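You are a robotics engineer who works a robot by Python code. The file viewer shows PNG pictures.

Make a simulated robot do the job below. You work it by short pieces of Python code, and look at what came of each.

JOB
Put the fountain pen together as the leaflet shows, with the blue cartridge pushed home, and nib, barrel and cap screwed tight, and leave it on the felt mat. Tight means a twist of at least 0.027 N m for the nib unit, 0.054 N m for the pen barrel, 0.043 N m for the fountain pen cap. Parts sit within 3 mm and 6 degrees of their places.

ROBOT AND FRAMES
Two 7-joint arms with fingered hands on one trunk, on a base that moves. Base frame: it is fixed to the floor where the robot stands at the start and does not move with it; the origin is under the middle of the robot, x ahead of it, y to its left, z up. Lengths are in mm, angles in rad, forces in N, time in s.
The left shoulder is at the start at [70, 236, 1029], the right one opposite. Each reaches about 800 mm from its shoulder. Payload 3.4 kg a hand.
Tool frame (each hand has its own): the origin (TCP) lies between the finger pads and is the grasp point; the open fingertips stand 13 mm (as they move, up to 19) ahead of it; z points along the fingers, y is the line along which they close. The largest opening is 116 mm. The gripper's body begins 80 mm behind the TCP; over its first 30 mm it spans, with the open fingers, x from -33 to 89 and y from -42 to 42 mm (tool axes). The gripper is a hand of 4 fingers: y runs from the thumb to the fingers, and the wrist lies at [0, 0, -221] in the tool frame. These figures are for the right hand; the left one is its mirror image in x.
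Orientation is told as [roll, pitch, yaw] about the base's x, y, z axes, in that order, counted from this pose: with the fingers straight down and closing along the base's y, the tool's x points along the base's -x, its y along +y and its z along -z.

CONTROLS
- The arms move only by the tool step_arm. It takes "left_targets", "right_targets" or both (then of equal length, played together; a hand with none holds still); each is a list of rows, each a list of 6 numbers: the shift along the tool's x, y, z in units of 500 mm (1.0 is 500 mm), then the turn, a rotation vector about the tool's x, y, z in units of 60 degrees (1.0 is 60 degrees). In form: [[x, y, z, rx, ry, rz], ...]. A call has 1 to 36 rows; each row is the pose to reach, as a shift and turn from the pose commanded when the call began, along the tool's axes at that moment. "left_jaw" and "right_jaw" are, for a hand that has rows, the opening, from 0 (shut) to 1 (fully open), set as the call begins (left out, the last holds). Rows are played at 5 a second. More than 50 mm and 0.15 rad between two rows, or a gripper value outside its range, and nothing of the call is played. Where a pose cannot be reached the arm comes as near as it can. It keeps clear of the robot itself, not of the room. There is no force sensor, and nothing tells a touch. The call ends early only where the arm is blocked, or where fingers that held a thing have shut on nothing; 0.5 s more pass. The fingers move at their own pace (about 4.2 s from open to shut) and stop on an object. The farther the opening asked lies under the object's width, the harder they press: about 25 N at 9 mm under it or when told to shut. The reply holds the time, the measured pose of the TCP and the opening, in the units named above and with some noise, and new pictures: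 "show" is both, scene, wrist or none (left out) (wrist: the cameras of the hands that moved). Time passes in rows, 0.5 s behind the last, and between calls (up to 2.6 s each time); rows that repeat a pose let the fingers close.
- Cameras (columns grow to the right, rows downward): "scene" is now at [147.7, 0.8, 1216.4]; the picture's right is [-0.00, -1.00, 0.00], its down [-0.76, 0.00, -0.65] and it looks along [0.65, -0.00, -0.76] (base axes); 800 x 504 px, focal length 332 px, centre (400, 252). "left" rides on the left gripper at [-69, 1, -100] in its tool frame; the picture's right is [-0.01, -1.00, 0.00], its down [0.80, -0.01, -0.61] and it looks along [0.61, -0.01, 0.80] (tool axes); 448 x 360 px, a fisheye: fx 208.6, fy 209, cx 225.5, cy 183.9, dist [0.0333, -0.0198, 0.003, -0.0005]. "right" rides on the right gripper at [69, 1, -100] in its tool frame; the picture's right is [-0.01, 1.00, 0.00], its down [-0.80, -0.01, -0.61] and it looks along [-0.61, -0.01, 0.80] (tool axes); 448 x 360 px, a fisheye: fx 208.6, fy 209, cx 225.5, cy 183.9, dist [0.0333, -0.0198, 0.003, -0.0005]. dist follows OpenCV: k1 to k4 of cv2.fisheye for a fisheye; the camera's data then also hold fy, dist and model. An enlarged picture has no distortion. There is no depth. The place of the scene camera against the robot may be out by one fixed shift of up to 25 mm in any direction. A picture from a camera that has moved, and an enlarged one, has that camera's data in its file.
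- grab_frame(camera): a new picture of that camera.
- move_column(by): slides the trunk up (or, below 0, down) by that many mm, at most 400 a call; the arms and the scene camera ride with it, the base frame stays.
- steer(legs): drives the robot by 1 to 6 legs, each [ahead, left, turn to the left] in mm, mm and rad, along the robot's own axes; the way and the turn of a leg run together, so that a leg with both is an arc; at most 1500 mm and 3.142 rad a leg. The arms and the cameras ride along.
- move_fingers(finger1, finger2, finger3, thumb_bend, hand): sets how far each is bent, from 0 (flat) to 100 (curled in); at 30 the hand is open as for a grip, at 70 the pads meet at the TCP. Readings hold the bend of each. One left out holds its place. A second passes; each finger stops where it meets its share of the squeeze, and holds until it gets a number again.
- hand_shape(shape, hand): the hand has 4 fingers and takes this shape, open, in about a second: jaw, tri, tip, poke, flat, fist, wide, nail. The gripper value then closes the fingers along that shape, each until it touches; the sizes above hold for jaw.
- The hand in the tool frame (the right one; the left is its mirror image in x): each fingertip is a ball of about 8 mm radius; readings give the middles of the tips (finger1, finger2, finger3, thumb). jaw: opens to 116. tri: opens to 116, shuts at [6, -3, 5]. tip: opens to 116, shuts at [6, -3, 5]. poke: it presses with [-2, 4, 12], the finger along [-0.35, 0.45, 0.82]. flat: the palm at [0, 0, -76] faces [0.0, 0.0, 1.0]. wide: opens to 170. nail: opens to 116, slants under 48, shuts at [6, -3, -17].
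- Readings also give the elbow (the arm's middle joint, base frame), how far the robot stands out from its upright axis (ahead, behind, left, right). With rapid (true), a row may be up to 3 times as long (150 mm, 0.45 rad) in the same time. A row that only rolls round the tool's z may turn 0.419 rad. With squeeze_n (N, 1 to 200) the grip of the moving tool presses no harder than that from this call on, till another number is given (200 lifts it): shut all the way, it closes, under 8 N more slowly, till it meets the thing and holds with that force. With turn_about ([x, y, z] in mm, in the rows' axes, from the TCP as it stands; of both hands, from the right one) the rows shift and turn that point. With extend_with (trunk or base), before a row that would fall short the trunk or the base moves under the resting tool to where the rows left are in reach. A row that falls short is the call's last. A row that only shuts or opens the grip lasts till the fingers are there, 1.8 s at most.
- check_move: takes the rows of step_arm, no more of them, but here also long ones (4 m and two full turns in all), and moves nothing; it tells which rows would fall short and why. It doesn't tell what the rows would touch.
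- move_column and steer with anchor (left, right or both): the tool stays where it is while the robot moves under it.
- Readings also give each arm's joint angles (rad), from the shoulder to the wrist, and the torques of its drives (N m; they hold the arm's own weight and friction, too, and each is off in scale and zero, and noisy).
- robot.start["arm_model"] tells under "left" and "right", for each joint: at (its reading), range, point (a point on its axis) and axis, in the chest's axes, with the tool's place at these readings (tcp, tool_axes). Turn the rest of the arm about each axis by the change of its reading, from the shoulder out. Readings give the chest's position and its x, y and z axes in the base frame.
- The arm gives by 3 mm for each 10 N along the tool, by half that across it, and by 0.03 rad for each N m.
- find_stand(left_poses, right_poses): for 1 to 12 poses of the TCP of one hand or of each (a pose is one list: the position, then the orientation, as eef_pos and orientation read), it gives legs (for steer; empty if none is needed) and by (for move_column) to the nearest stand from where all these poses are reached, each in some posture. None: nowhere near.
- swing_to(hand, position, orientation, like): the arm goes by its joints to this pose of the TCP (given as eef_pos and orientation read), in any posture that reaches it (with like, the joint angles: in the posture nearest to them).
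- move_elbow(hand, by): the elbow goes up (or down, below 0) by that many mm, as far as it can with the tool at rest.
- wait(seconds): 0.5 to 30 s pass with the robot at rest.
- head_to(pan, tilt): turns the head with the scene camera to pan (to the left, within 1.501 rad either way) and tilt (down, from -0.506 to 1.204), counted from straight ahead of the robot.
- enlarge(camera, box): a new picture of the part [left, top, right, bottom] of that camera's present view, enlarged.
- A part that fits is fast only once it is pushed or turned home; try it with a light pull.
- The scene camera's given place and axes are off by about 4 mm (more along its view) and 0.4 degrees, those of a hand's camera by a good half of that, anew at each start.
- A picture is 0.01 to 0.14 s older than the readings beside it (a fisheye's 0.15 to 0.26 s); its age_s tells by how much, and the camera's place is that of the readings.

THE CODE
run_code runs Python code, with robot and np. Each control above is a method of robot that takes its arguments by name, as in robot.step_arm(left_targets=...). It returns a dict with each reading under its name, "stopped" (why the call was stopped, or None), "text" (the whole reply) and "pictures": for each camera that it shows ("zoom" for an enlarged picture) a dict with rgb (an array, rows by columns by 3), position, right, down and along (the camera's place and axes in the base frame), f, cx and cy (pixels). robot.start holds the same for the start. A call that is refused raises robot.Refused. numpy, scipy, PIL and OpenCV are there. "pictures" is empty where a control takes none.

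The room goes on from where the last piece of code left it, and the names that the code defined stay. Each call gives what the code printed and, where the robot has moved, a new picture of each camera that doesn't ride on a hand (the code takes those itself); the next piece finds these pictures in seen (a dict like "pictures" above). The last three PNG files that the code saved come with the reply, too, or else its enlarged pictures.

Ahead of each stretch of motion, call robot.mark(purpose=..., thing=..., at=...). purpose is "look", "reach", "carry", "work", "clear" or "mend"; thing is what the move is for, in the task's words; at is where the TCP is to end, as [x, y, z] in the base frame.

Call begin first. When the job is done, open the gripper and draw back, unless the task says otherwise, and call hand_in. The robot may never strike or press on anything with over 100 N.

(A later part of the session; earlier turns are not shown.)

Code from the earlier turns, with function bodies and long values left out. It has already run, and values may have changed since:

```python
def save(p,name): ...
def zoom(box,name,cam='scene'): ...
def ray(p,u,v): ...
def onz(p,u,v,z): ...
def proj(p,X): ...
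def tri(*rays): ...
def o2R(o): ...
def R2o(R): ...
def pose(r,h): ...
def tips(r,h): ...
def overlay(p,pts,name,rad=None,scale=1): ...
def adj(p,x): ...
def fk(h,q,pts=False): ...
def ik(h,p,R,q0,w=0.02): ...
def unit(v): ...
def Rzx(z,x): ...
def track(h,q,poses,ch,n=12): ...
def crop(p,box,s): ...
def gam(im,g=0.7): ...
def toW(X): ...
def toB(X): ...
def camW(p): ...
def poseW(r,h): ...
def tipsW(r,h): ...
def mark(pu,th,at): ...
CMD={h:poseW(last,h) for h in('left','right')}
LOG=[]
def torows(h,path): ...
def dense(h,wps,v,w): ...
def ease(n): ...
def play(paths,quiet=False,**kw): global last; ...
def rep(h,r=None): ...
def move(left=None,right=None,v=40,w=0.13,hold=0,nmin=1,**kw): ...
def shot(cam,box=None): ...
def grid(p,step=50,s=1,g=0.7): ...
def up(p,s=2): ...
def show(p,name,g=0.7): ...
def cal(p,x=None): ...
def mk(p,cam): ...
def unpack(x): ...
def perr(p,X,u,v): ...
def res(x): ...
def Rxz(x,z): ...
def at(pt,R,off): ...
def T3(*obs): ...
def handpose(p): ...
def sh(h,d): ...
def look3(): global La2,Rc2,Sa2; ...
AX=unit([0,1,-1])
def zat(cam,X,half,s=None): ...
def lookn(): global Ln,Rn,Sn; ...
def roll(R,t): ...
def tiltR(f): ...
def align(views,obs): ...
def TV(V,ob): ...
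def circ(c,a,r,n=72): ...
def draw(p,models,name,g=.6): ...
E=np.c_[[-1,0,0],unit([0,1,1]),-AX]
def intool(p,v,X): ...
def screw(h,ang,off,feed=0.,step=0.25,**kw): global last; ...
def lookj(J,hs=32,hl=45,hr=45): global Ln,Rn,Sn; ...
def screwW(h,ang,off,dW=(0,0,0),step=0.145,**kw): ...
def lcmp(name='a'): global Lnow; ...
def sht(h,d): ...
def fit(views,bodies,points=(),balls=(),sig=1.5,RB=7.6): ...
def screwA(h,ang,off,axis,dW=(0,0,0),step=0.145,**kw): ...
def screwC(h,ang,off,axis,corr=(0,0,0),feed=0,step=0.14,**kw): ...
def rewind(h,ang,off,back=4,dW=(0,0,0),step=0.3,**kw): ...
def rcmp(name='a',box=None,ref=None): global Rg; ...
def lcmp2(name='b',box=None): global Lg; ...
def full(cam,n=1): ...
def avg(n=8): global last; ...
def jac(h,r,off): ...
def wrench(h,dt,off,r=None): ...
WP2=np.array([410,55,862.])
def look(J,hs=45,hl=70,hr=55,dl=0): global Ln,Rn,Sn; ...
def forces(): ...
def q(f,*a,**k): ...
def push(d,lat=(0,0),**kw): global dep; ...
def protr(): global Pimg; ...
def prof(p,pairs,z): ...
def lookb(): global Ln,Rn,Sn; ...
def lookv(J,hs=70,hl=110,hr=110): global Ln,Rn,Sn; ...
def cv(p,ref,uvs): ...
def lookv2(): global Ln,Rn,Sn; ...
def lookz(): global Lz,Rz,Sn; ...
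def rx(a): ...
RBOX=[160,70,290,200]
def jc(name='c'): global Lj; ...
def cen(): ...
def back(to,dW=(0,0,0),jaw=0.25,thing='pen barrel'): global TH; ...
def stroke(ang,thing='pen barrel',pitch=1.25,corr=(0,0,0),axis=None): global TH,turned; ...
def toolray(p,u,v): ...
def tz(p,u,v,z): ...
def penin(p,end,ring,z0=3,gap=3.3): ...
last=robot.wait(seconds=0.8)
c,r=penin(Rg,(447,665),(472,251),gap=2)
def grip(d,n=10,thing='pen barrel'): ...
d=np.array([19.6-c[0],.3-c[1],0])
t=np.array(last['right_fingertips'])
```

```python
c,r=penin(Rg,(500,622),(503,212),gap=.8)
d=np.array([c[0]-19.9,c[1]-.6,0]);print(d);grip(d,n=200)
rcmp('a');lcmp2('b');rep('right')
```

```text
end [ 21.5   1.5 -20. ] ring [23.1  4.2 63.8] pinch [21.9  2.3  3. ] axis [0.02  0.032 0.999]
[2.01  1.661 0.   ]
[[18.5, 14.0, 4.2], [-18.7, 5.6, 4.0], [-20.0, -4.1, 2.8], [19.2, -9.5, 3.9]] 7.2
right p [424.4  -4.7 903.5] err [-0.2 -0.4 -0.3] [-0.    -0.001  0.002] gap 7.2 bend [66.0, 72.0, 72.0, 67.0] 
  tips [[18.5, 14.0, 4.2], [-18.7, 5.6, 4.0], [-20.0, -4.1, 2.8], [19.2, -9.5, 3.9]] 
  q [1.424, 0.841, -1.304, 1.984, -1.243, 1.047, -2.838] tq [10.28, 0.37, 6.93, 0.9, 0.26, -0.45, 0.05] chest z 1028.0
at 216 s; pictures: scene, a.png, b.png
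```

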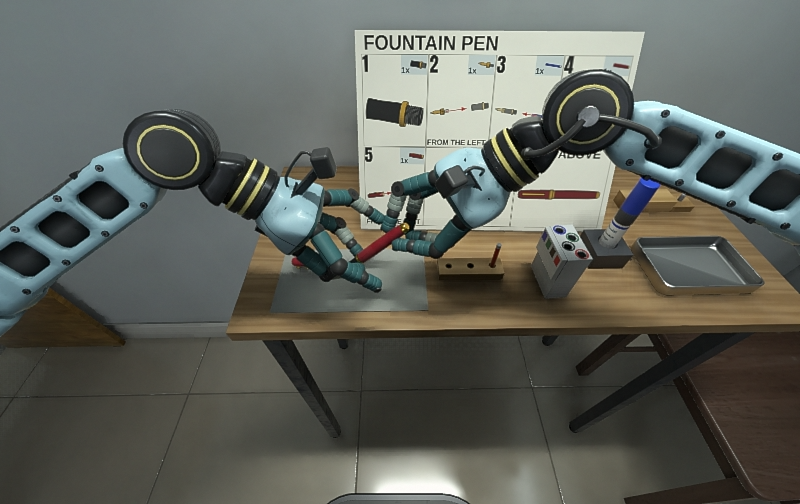

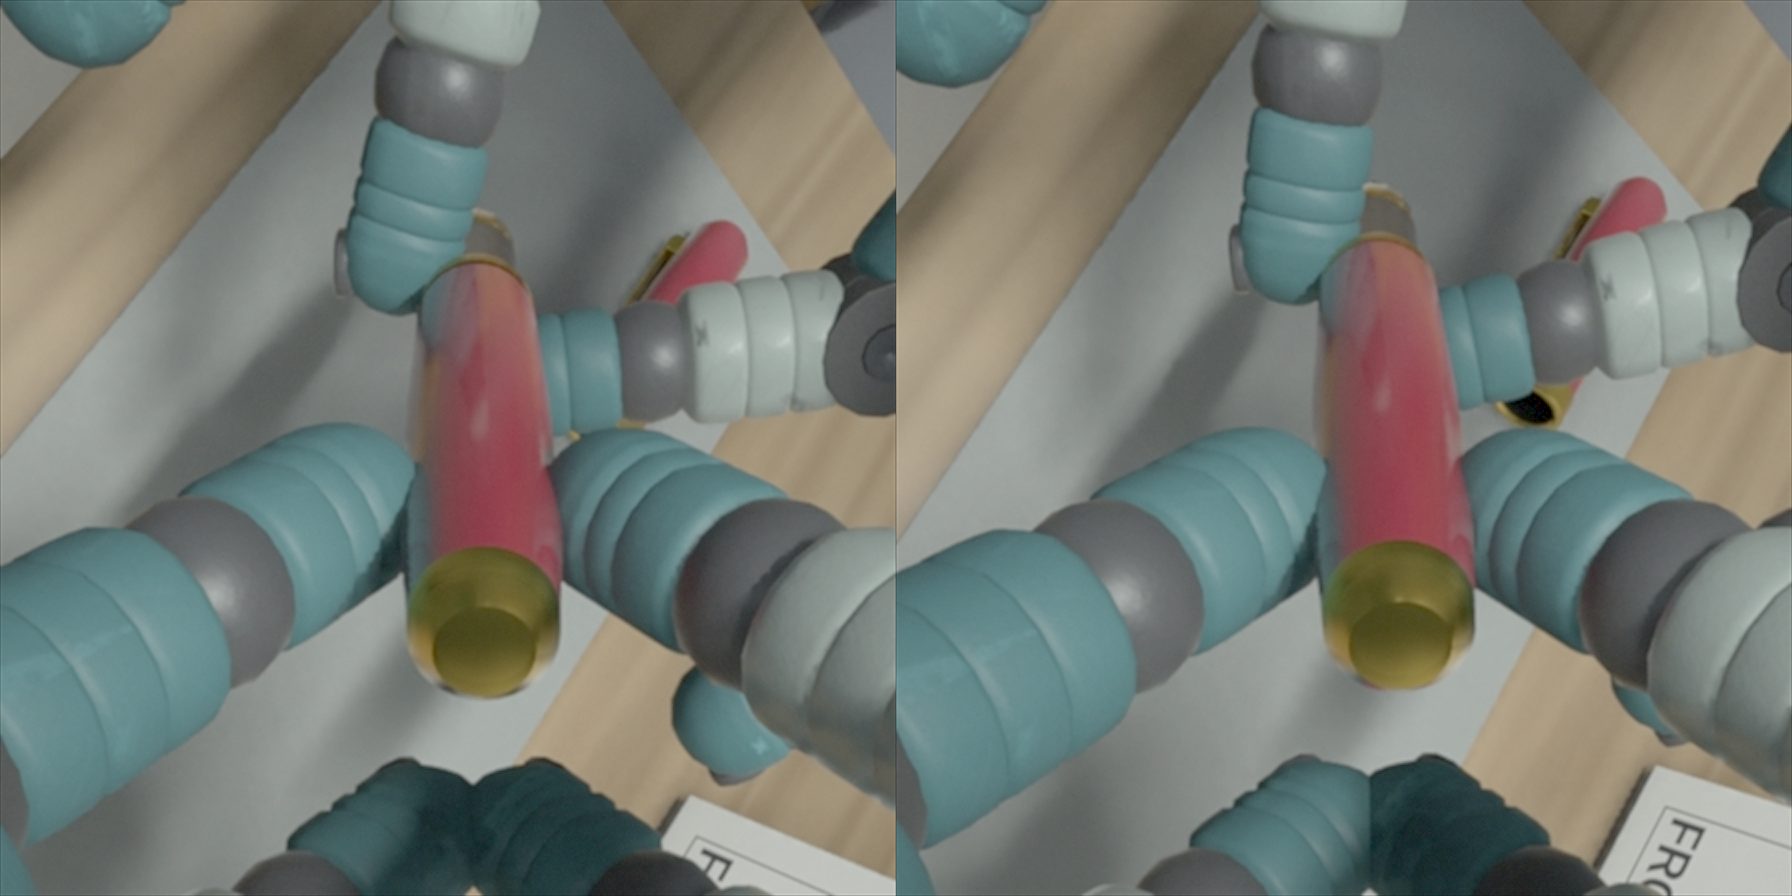

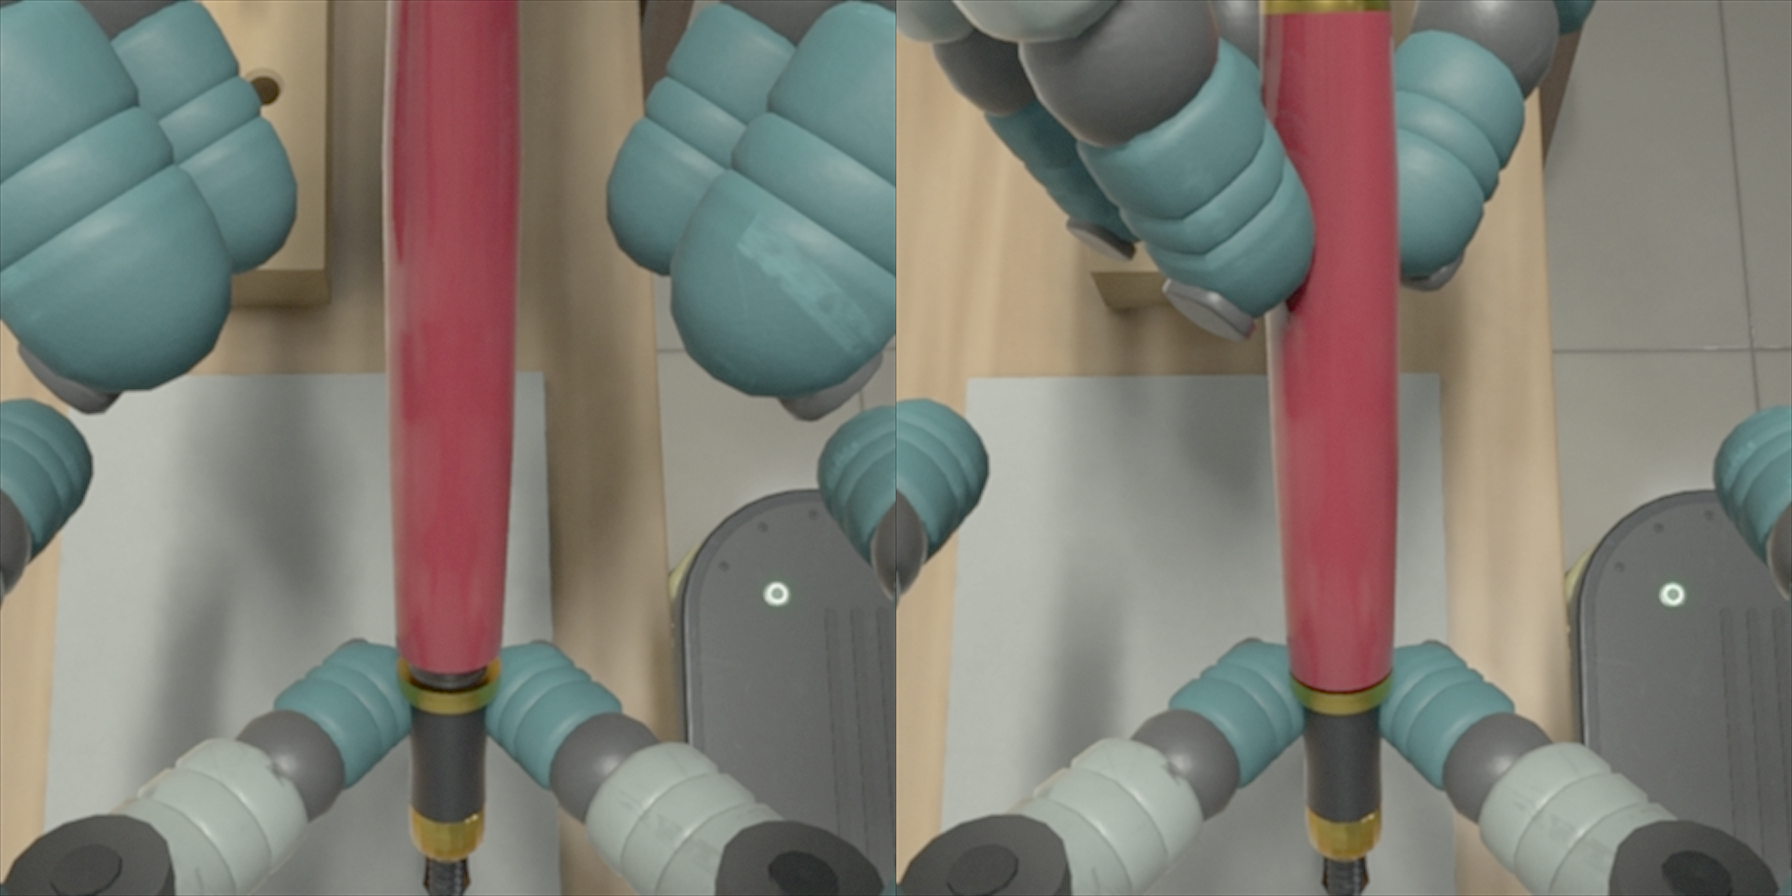

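```python
c,r=penin(Rg,(504,645),(483,233),gap=.8)
OFFB=np.array([19.6,1.9,5])
mark('work','pen barrel',CMD['left'][0])
q(move,left=[CMD['left']],squeeze_n=200);print(last['left_fingertips'],last['left_bend'])
last=robot.move_fingers(finger2=78,finger3=78,hand='left');print(last['left_fingertips'],last['left_bend'],last['right_fingertips'])
rcmp('a');lcmp2('b');jc()
```

```text
end [ 19.5   1.9 -20. ] ring [20.7  1.8 63.8] pinch [19.8  1.8  3. ] axis [ 0.015 -0.001  1.   ]
[[-17.9, 55.5, 5.2], [19.2, 12.5, 5.0], [19.2, -10.8, 4.8], [-18.9, -54.4, 5.4]] [38.0, 67.0, 68.0, 38.0]
[[-17.9, 55.5, 5.2], [18.2, 9.8, 4.7], [19.2, -10.8, 4.8], [-18.9, -54.4, 5.4]] [38.0, 68.0, 68.0, 38.0] [[18.5, 14.0, 4.2], [-18.7, 5.6, 4.0], [-20.0, -4.1, 2.8], [19.2, -9.5, 3.9]]
at 218 s; pictures: scene, a.png, b.png, c.png
```

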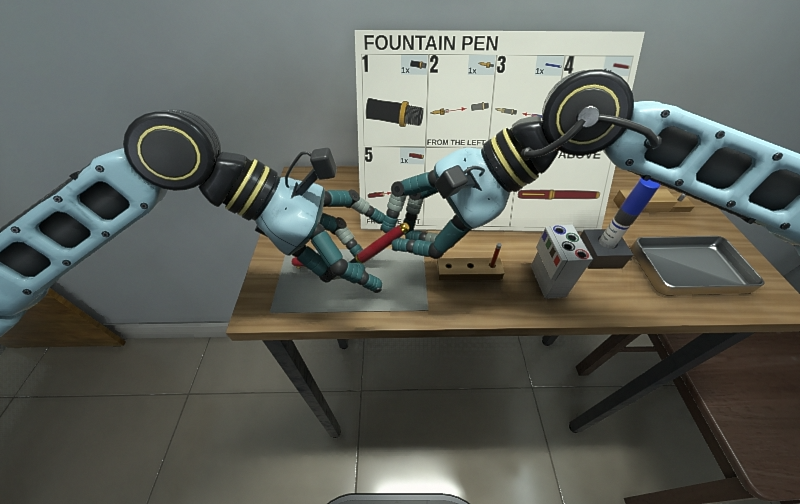

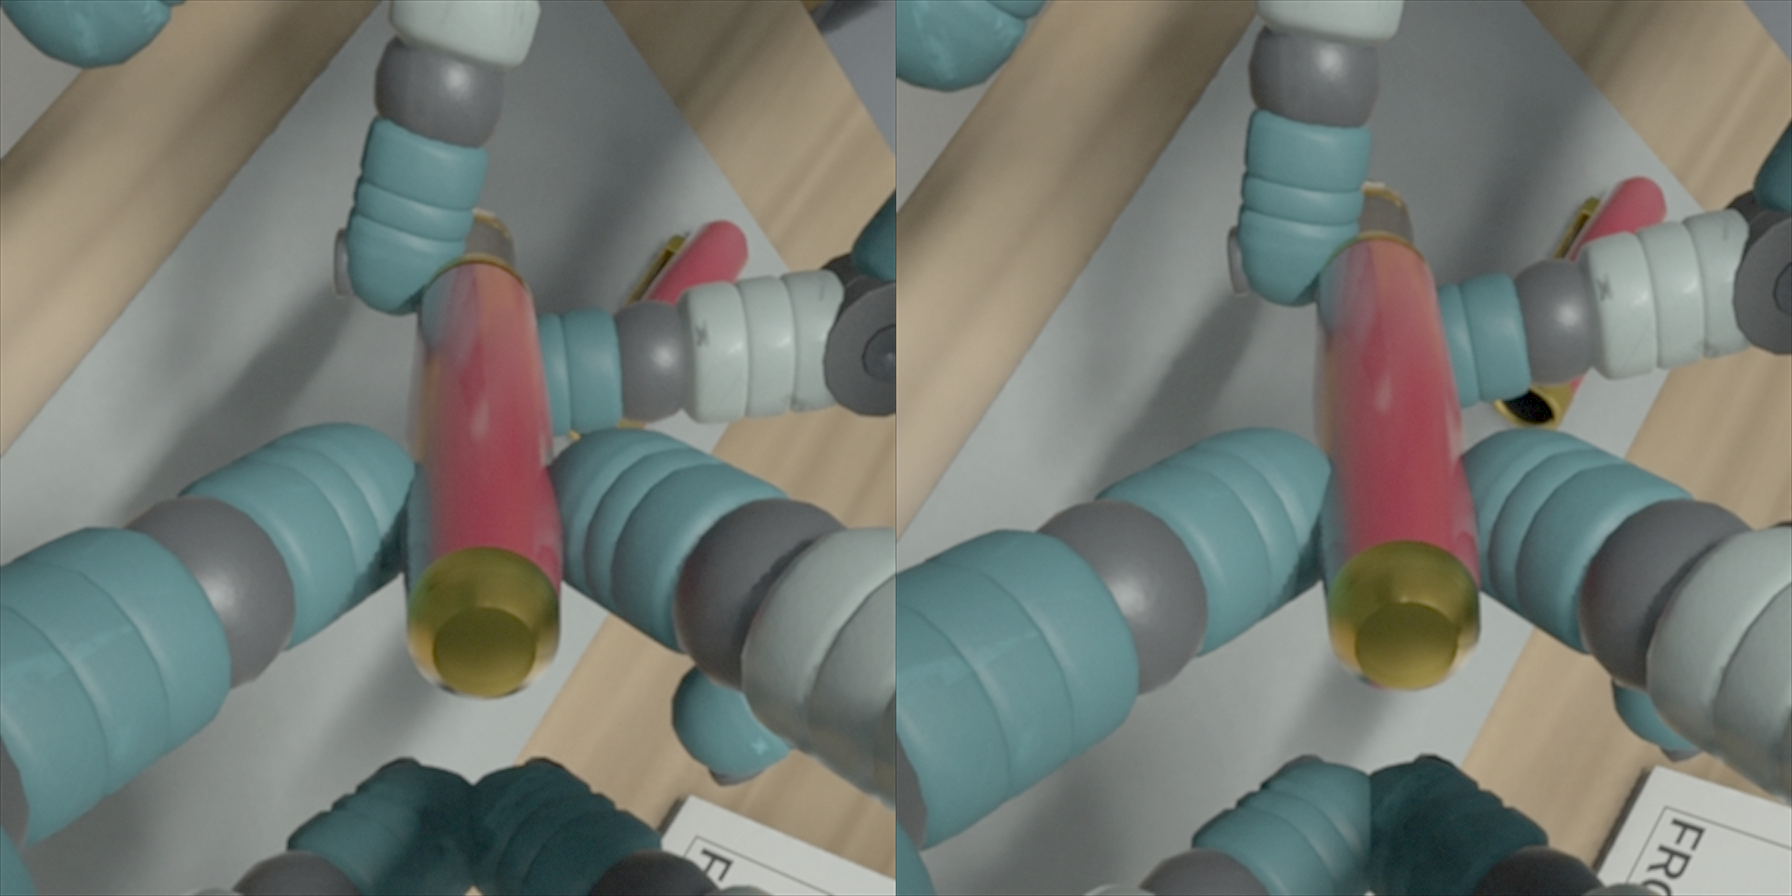

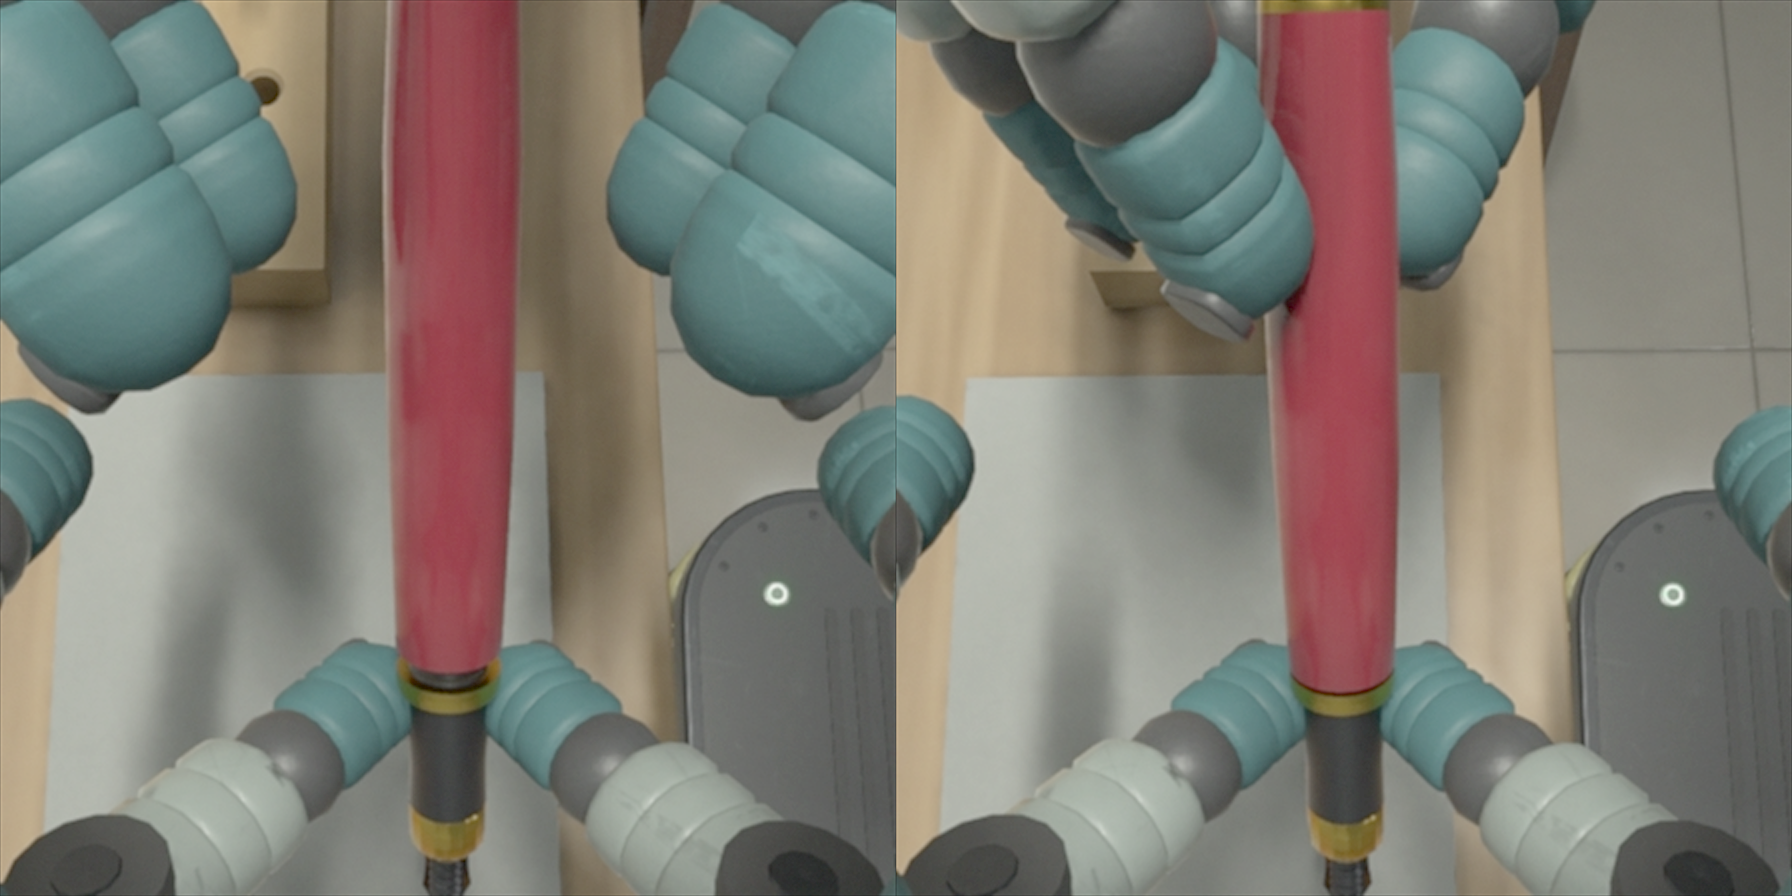

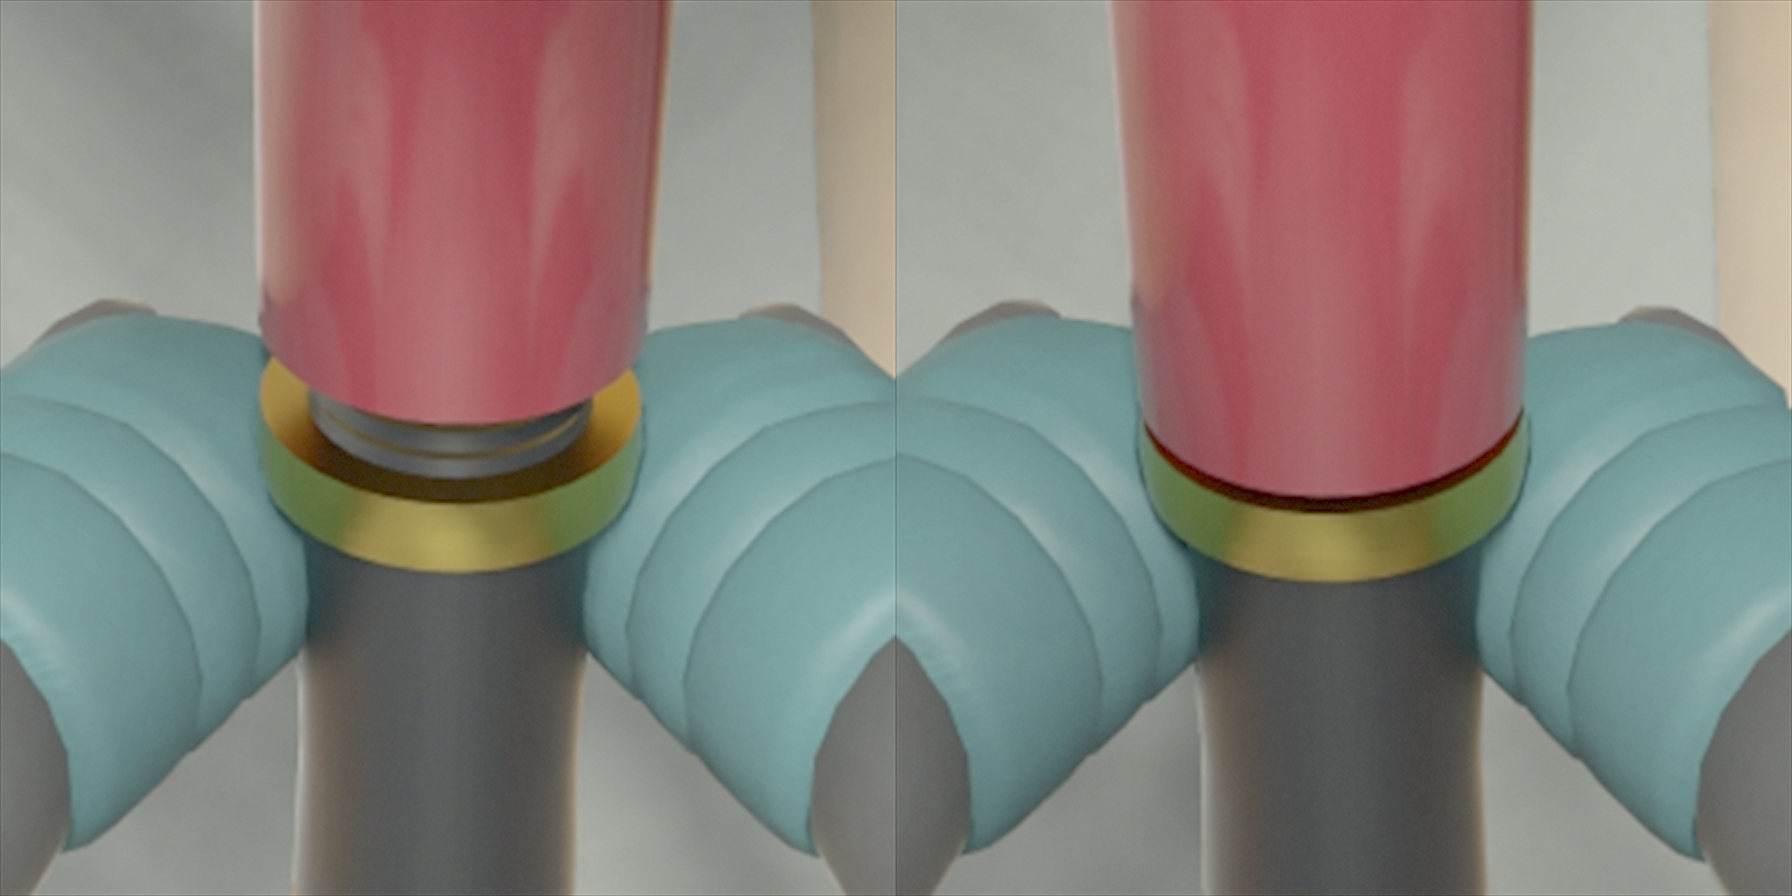

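```python
OFFB=np.array([19.6,2.1,5])
stroke(3.6,corr=E@[2.0,.5,0])
b0=avg(6);base=b0;r0=last
NB=[195,165,255,240]
Rg0=up(shot('right',RBOX));JB=[190,165,260,240];Lj0=up(shot('left',JB))
rcmp('a');lcmp2('b');jc()
```

```text
TH -0.30 turned 18.30 tq7 0.03 L [ 0.705  0.546  1.664  0.036 -0.003  0.018]
right [ 9.962 -0.122  6.79  -0.652  0.152 -0.465  0.03 ] sd [0.291 0.175 0.098 0.081 0.009 0.017 0.014] [0.03 0.02 0.02 0.06 0.03 0.02]
left [9.547 2.227 5.353 1.143 0.242 0.487 0.033] sd [0.132 0.102 0.059 0.058 0.021 0.021 0.007] [0.03 0.04 0.02 0.03 0.04 0.04]
at 227 s; pictures: scene, a.png, b.png, c.png
```

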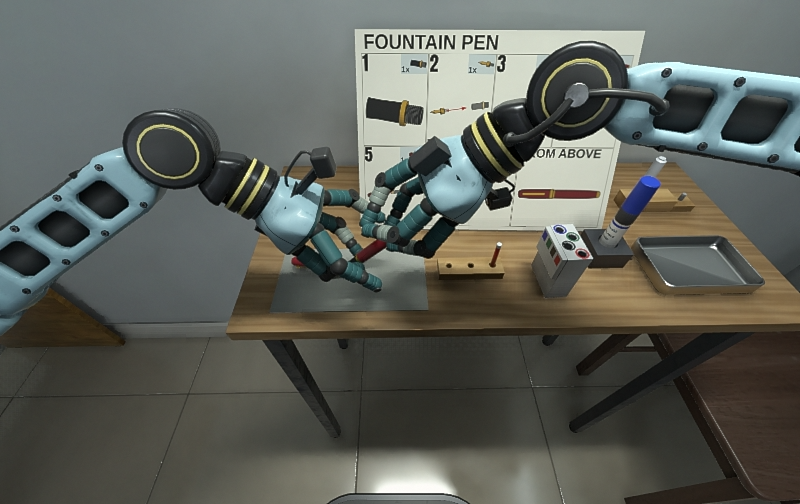

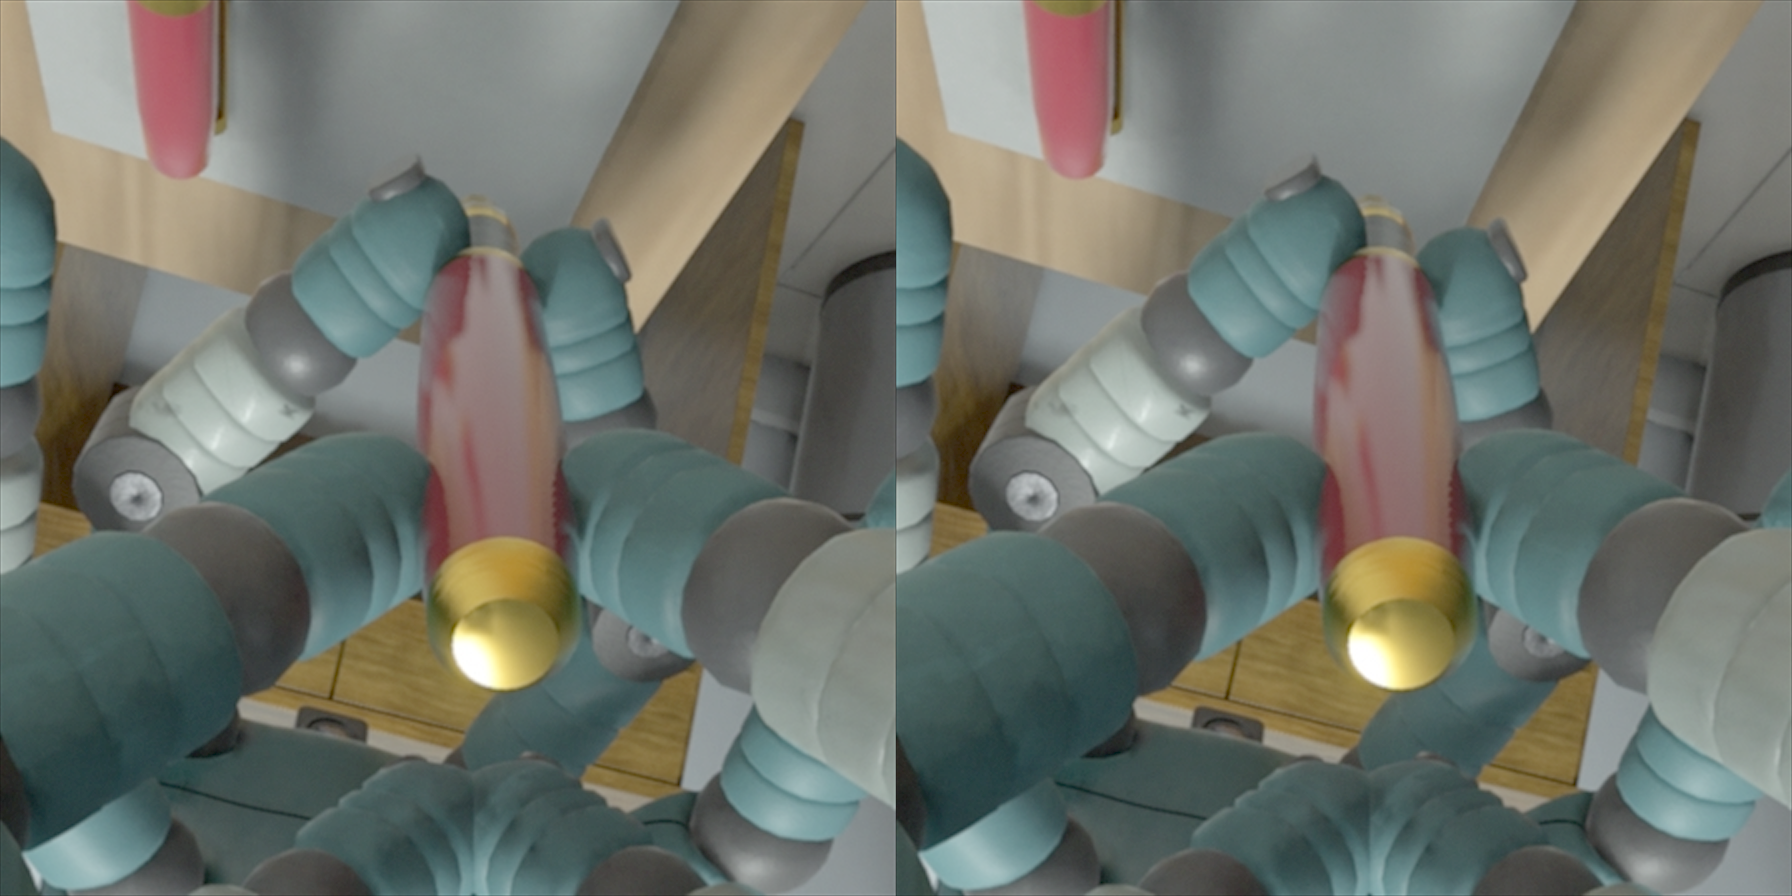

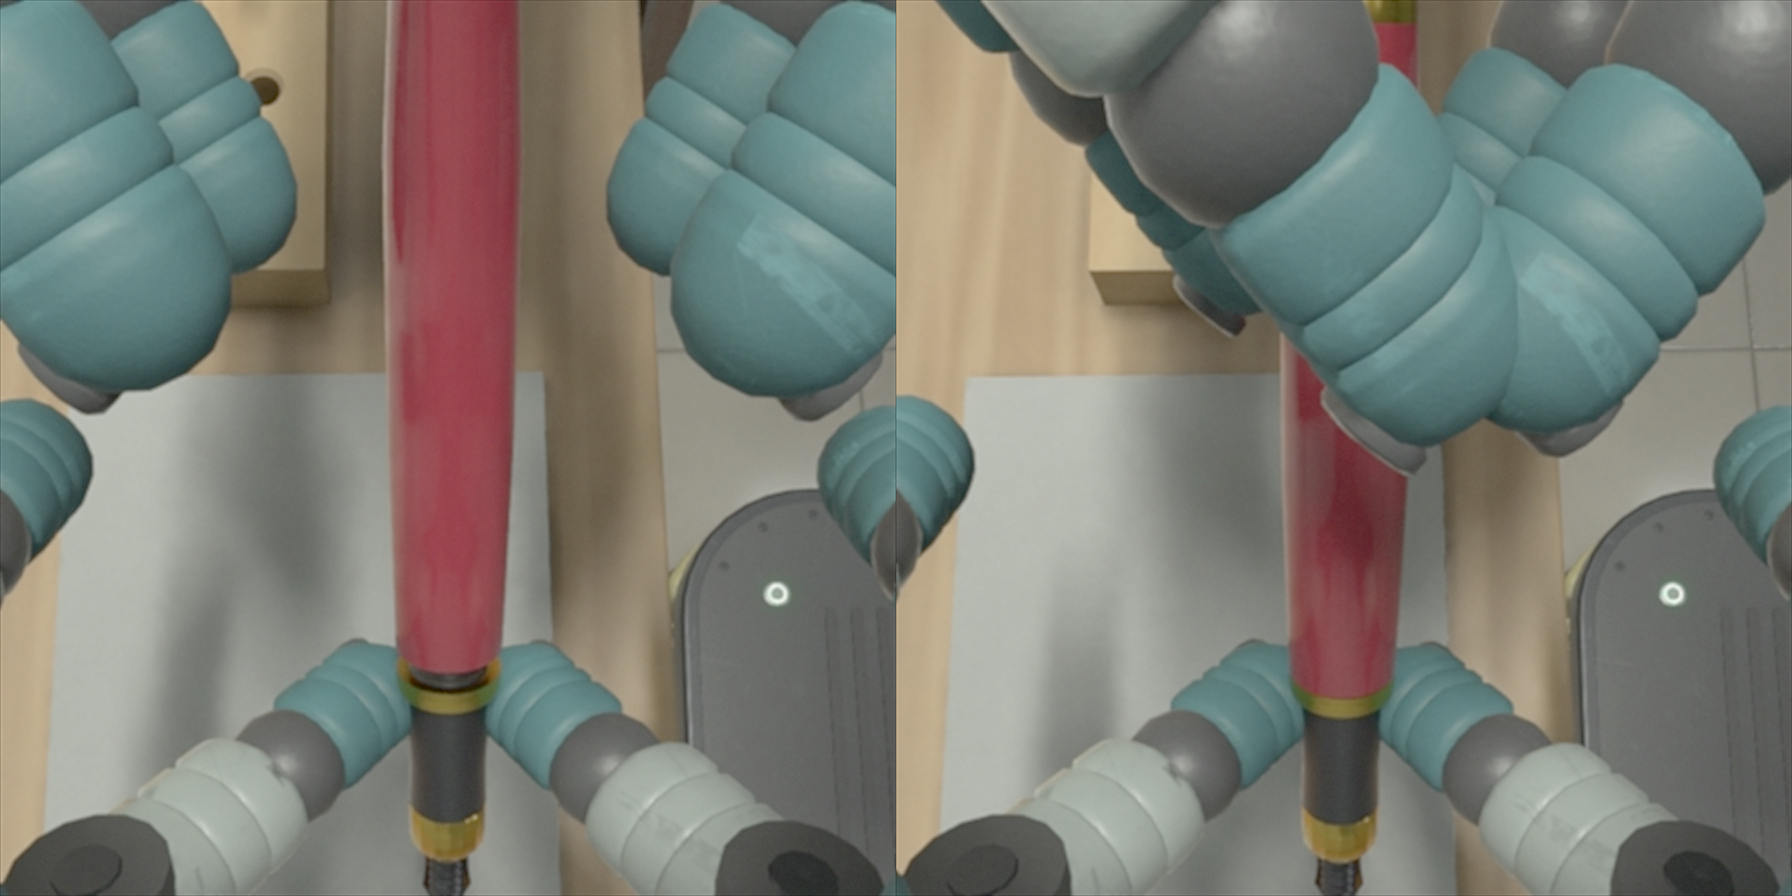

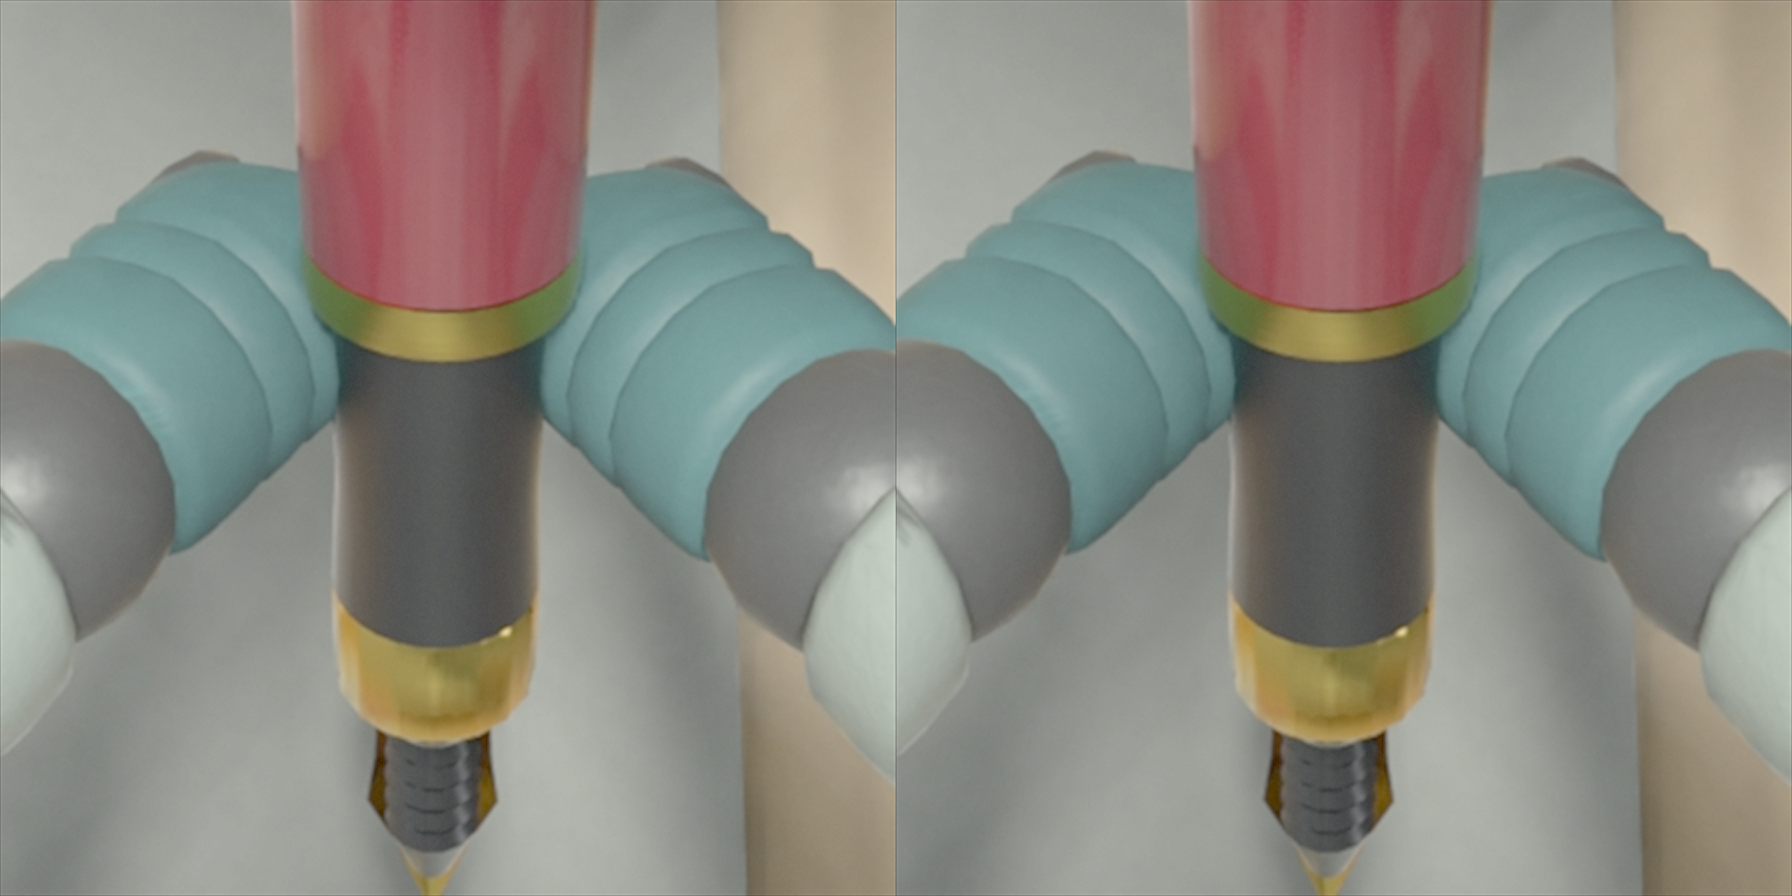

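```python
for a in (.45,.2,.15):
    stroke(a)
    if last['right_joint torques'][6]>.11: break
print(forces(),last['left_fingertips'],last['right_fingertips'])
rcmp('a');jc('b')
```

```text
TH 0.15 turned 18.75 tq7 0.06 L [ 0.095  0.147 -0.194 -0.013  0.001 -0.009]
TH 0.35 turned 18.95 tq7 0.04 L [-1.003 -0.48  -0.461  0.011  0.002  0.021]
TH 0.50 turned 19.10 tq7 0.04 L [-0.878 -0.33  -1.119  0.048  0.     0.028]
(array([-0.878, -0.33 , -1.119,  0.048,  0.   ,  0.028]), array([ 0.599, -0.637,  0.258, -0.003,  0.003,  0.022])) [[-17.9, 55.5, 5.2], [19.3, 6.4, 2.4], [19.0, -5.4, 2.8], [-18.9, -54.4, 5.4]] [[19.1, 13.1, 2.9], [-18.7, 5.6, 4.0], [-20.0, -4.1, 2.8], [18.4, -11.0, 4.1]]
at 230 s; pictures: scene, a.png, b.png
```

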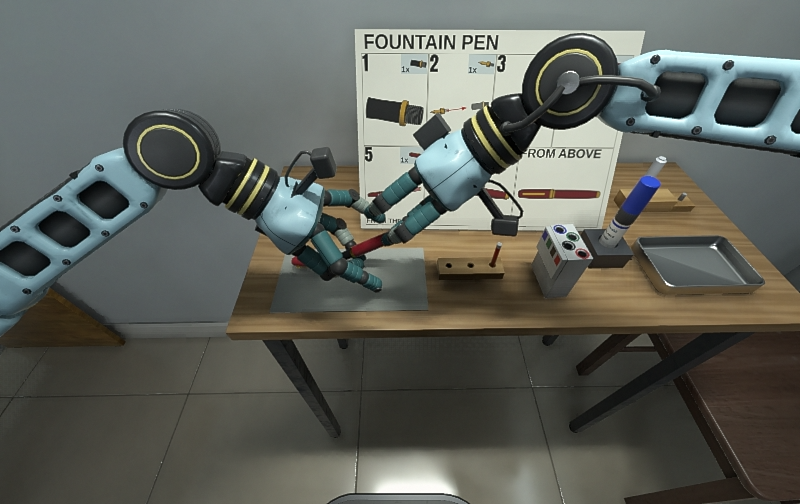

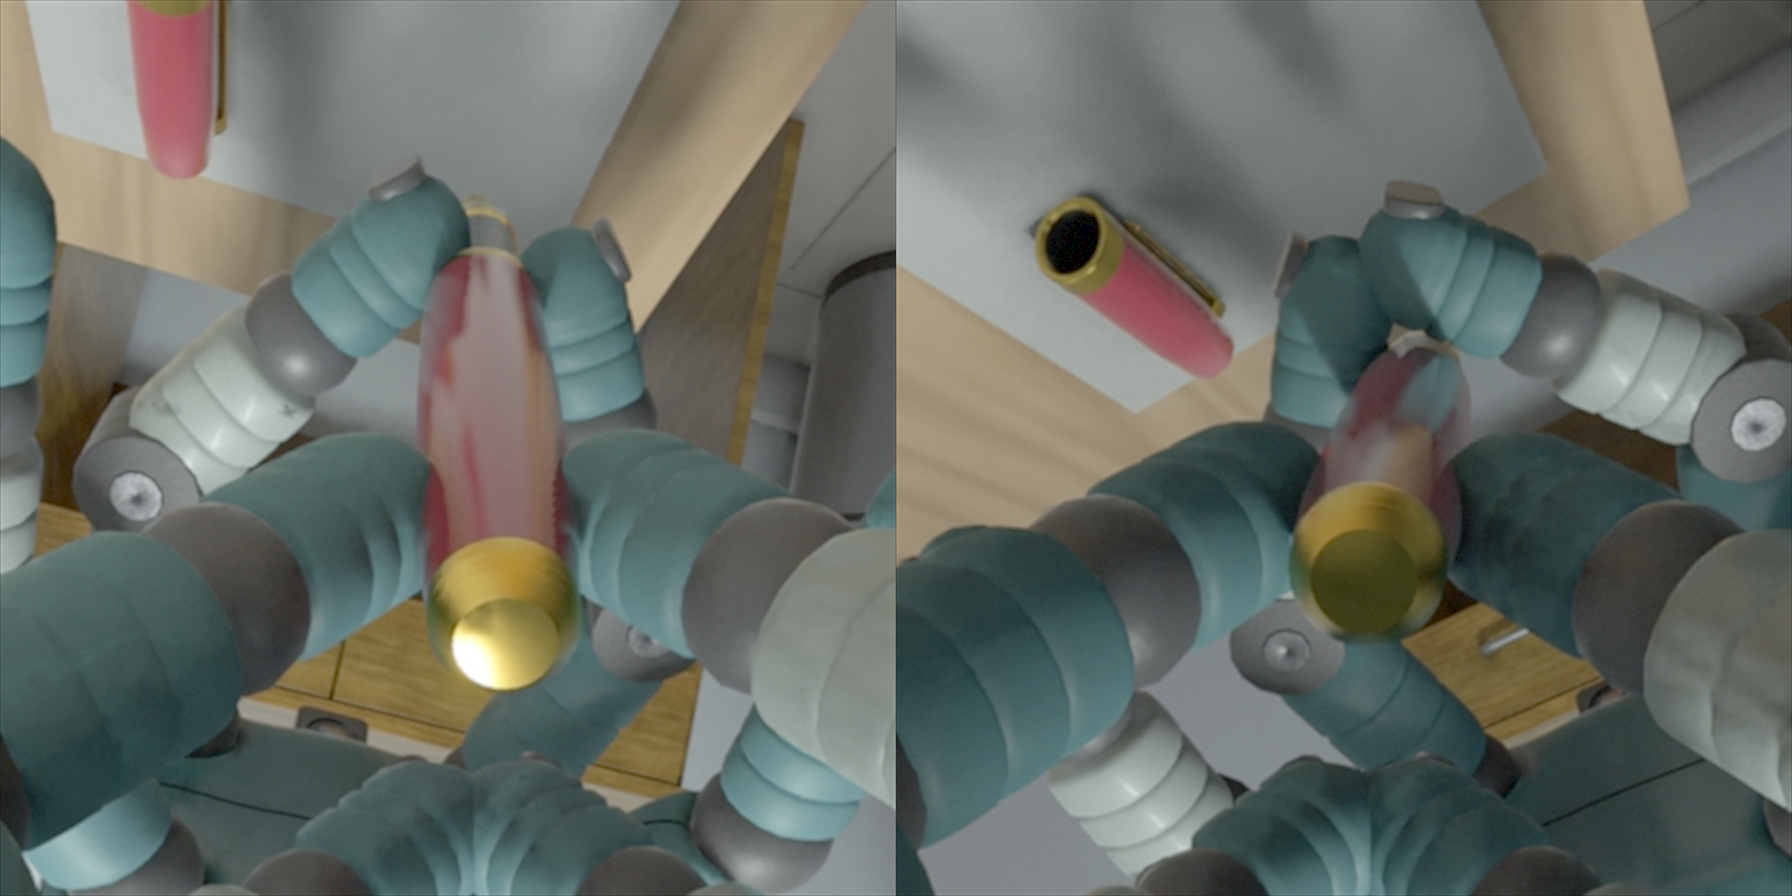

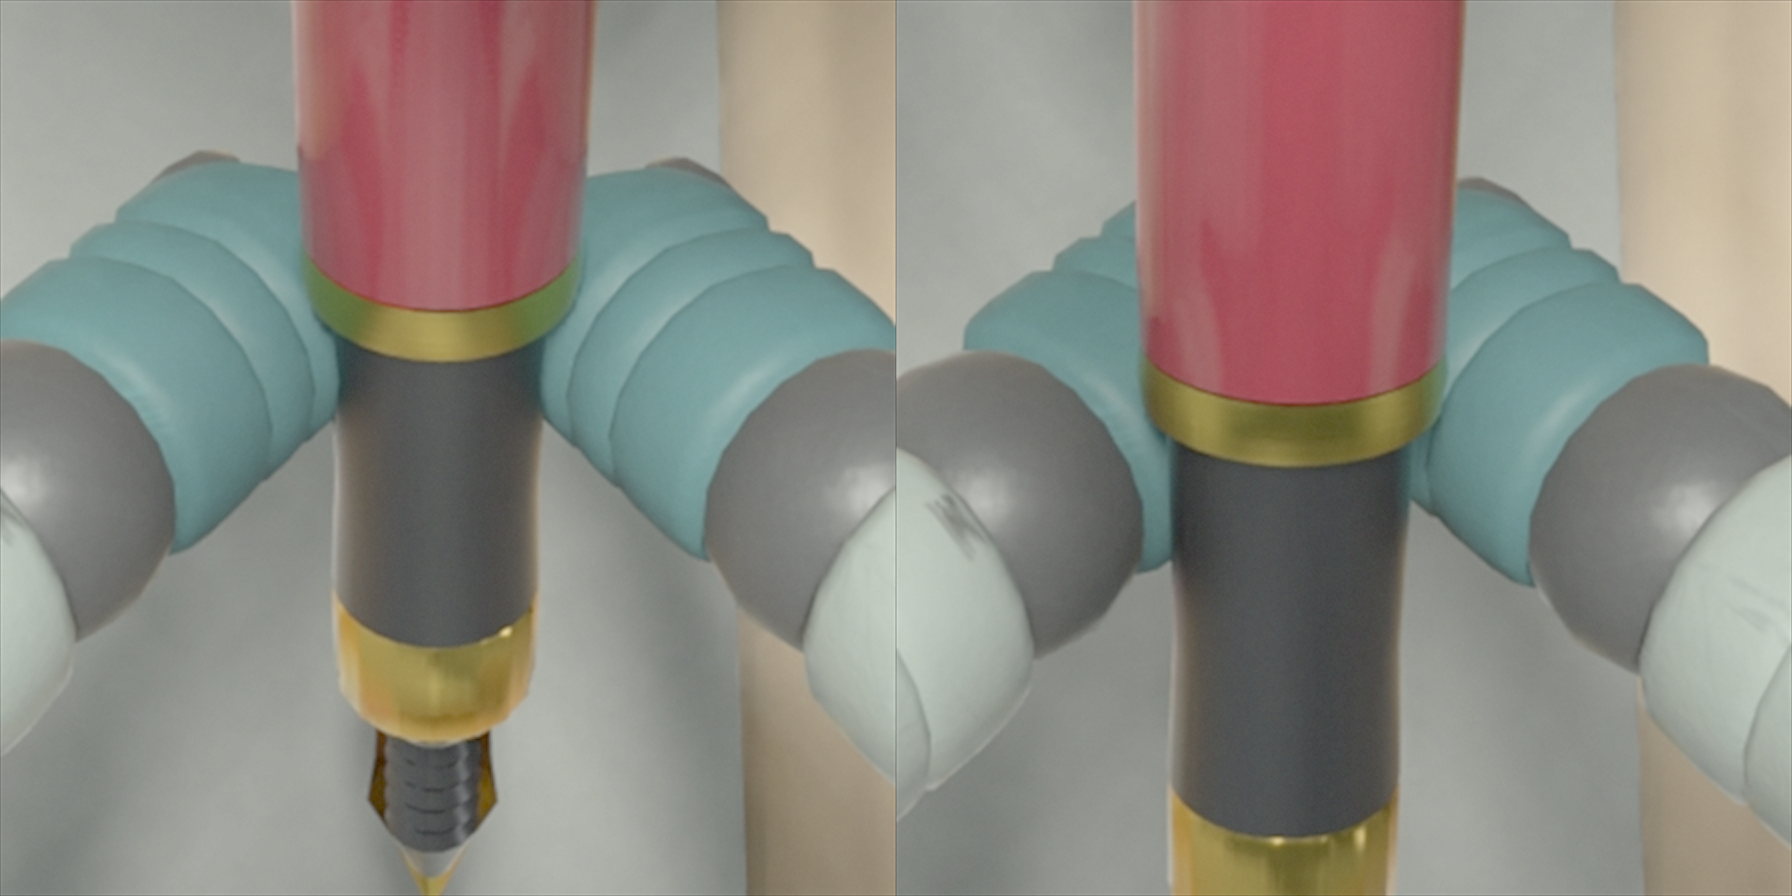

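```python
for r in LOG[-5:]: print(r['left_fingertips'][1:3],r['right_joint torques'],r['left_joint torques'])
Rn=zat('right',WP2-AX*40,70);Sn=up(zat('scene',WP2-AX*20,75),1.5);Ln=zat('left',WP2-AX*15,90)
show(Rn,'a',.6);show(Sn,'b',.6);show(Ln,'c',.6)
```

```text
[[19.2, 12.5, 5.0], [19.2, -10.8, 4.8]] [10.23, 0.6, 6.86, 0.61, 0.25, -0.42, 0.03] [9.05, 2.56, 5.27, 0.95, 0.1, 0.48, 0.0]
[[18.2, 9.8, 4.7], [19.2, -10.8, 4.8]] [10.41, -0.35, 6.76, -0.78, 0.17, -0.49, 0.03] [9.26, 2.28, 5.35, 1.2, 0.26, 0.51, 0.03]
[[18.2, 9.8, 4.7], [18.7, -10.3, 5.4]] [9.93, -0.32, 6.71, -0.83, 0.23, -0.38, 0.06] [9.83, 2.36, 5.34, 1.08, 0.19, 0.49, 0.04]
[[19.9, 5.1, 3.1], [18.5, -4.0, 3.2]] [9.98, -0.03, 6.23, -0.77, 0.06, -0.33, 0.04] [9.8, 1.72, 5.67, 1.51, 0.44, 0.6, 0.02]
[[19.3, 6.4, 2.4], [19.0, -5.4, 2.8]] [9.58, -0.45, 6.46, -1.04, 0.06, -0.33, 0.04] [9.92, 1.72, 5.84, 1.24, 0.43, 0.56, 0.01]
at 230 s; pictures: a.png, b.png, c.png
```

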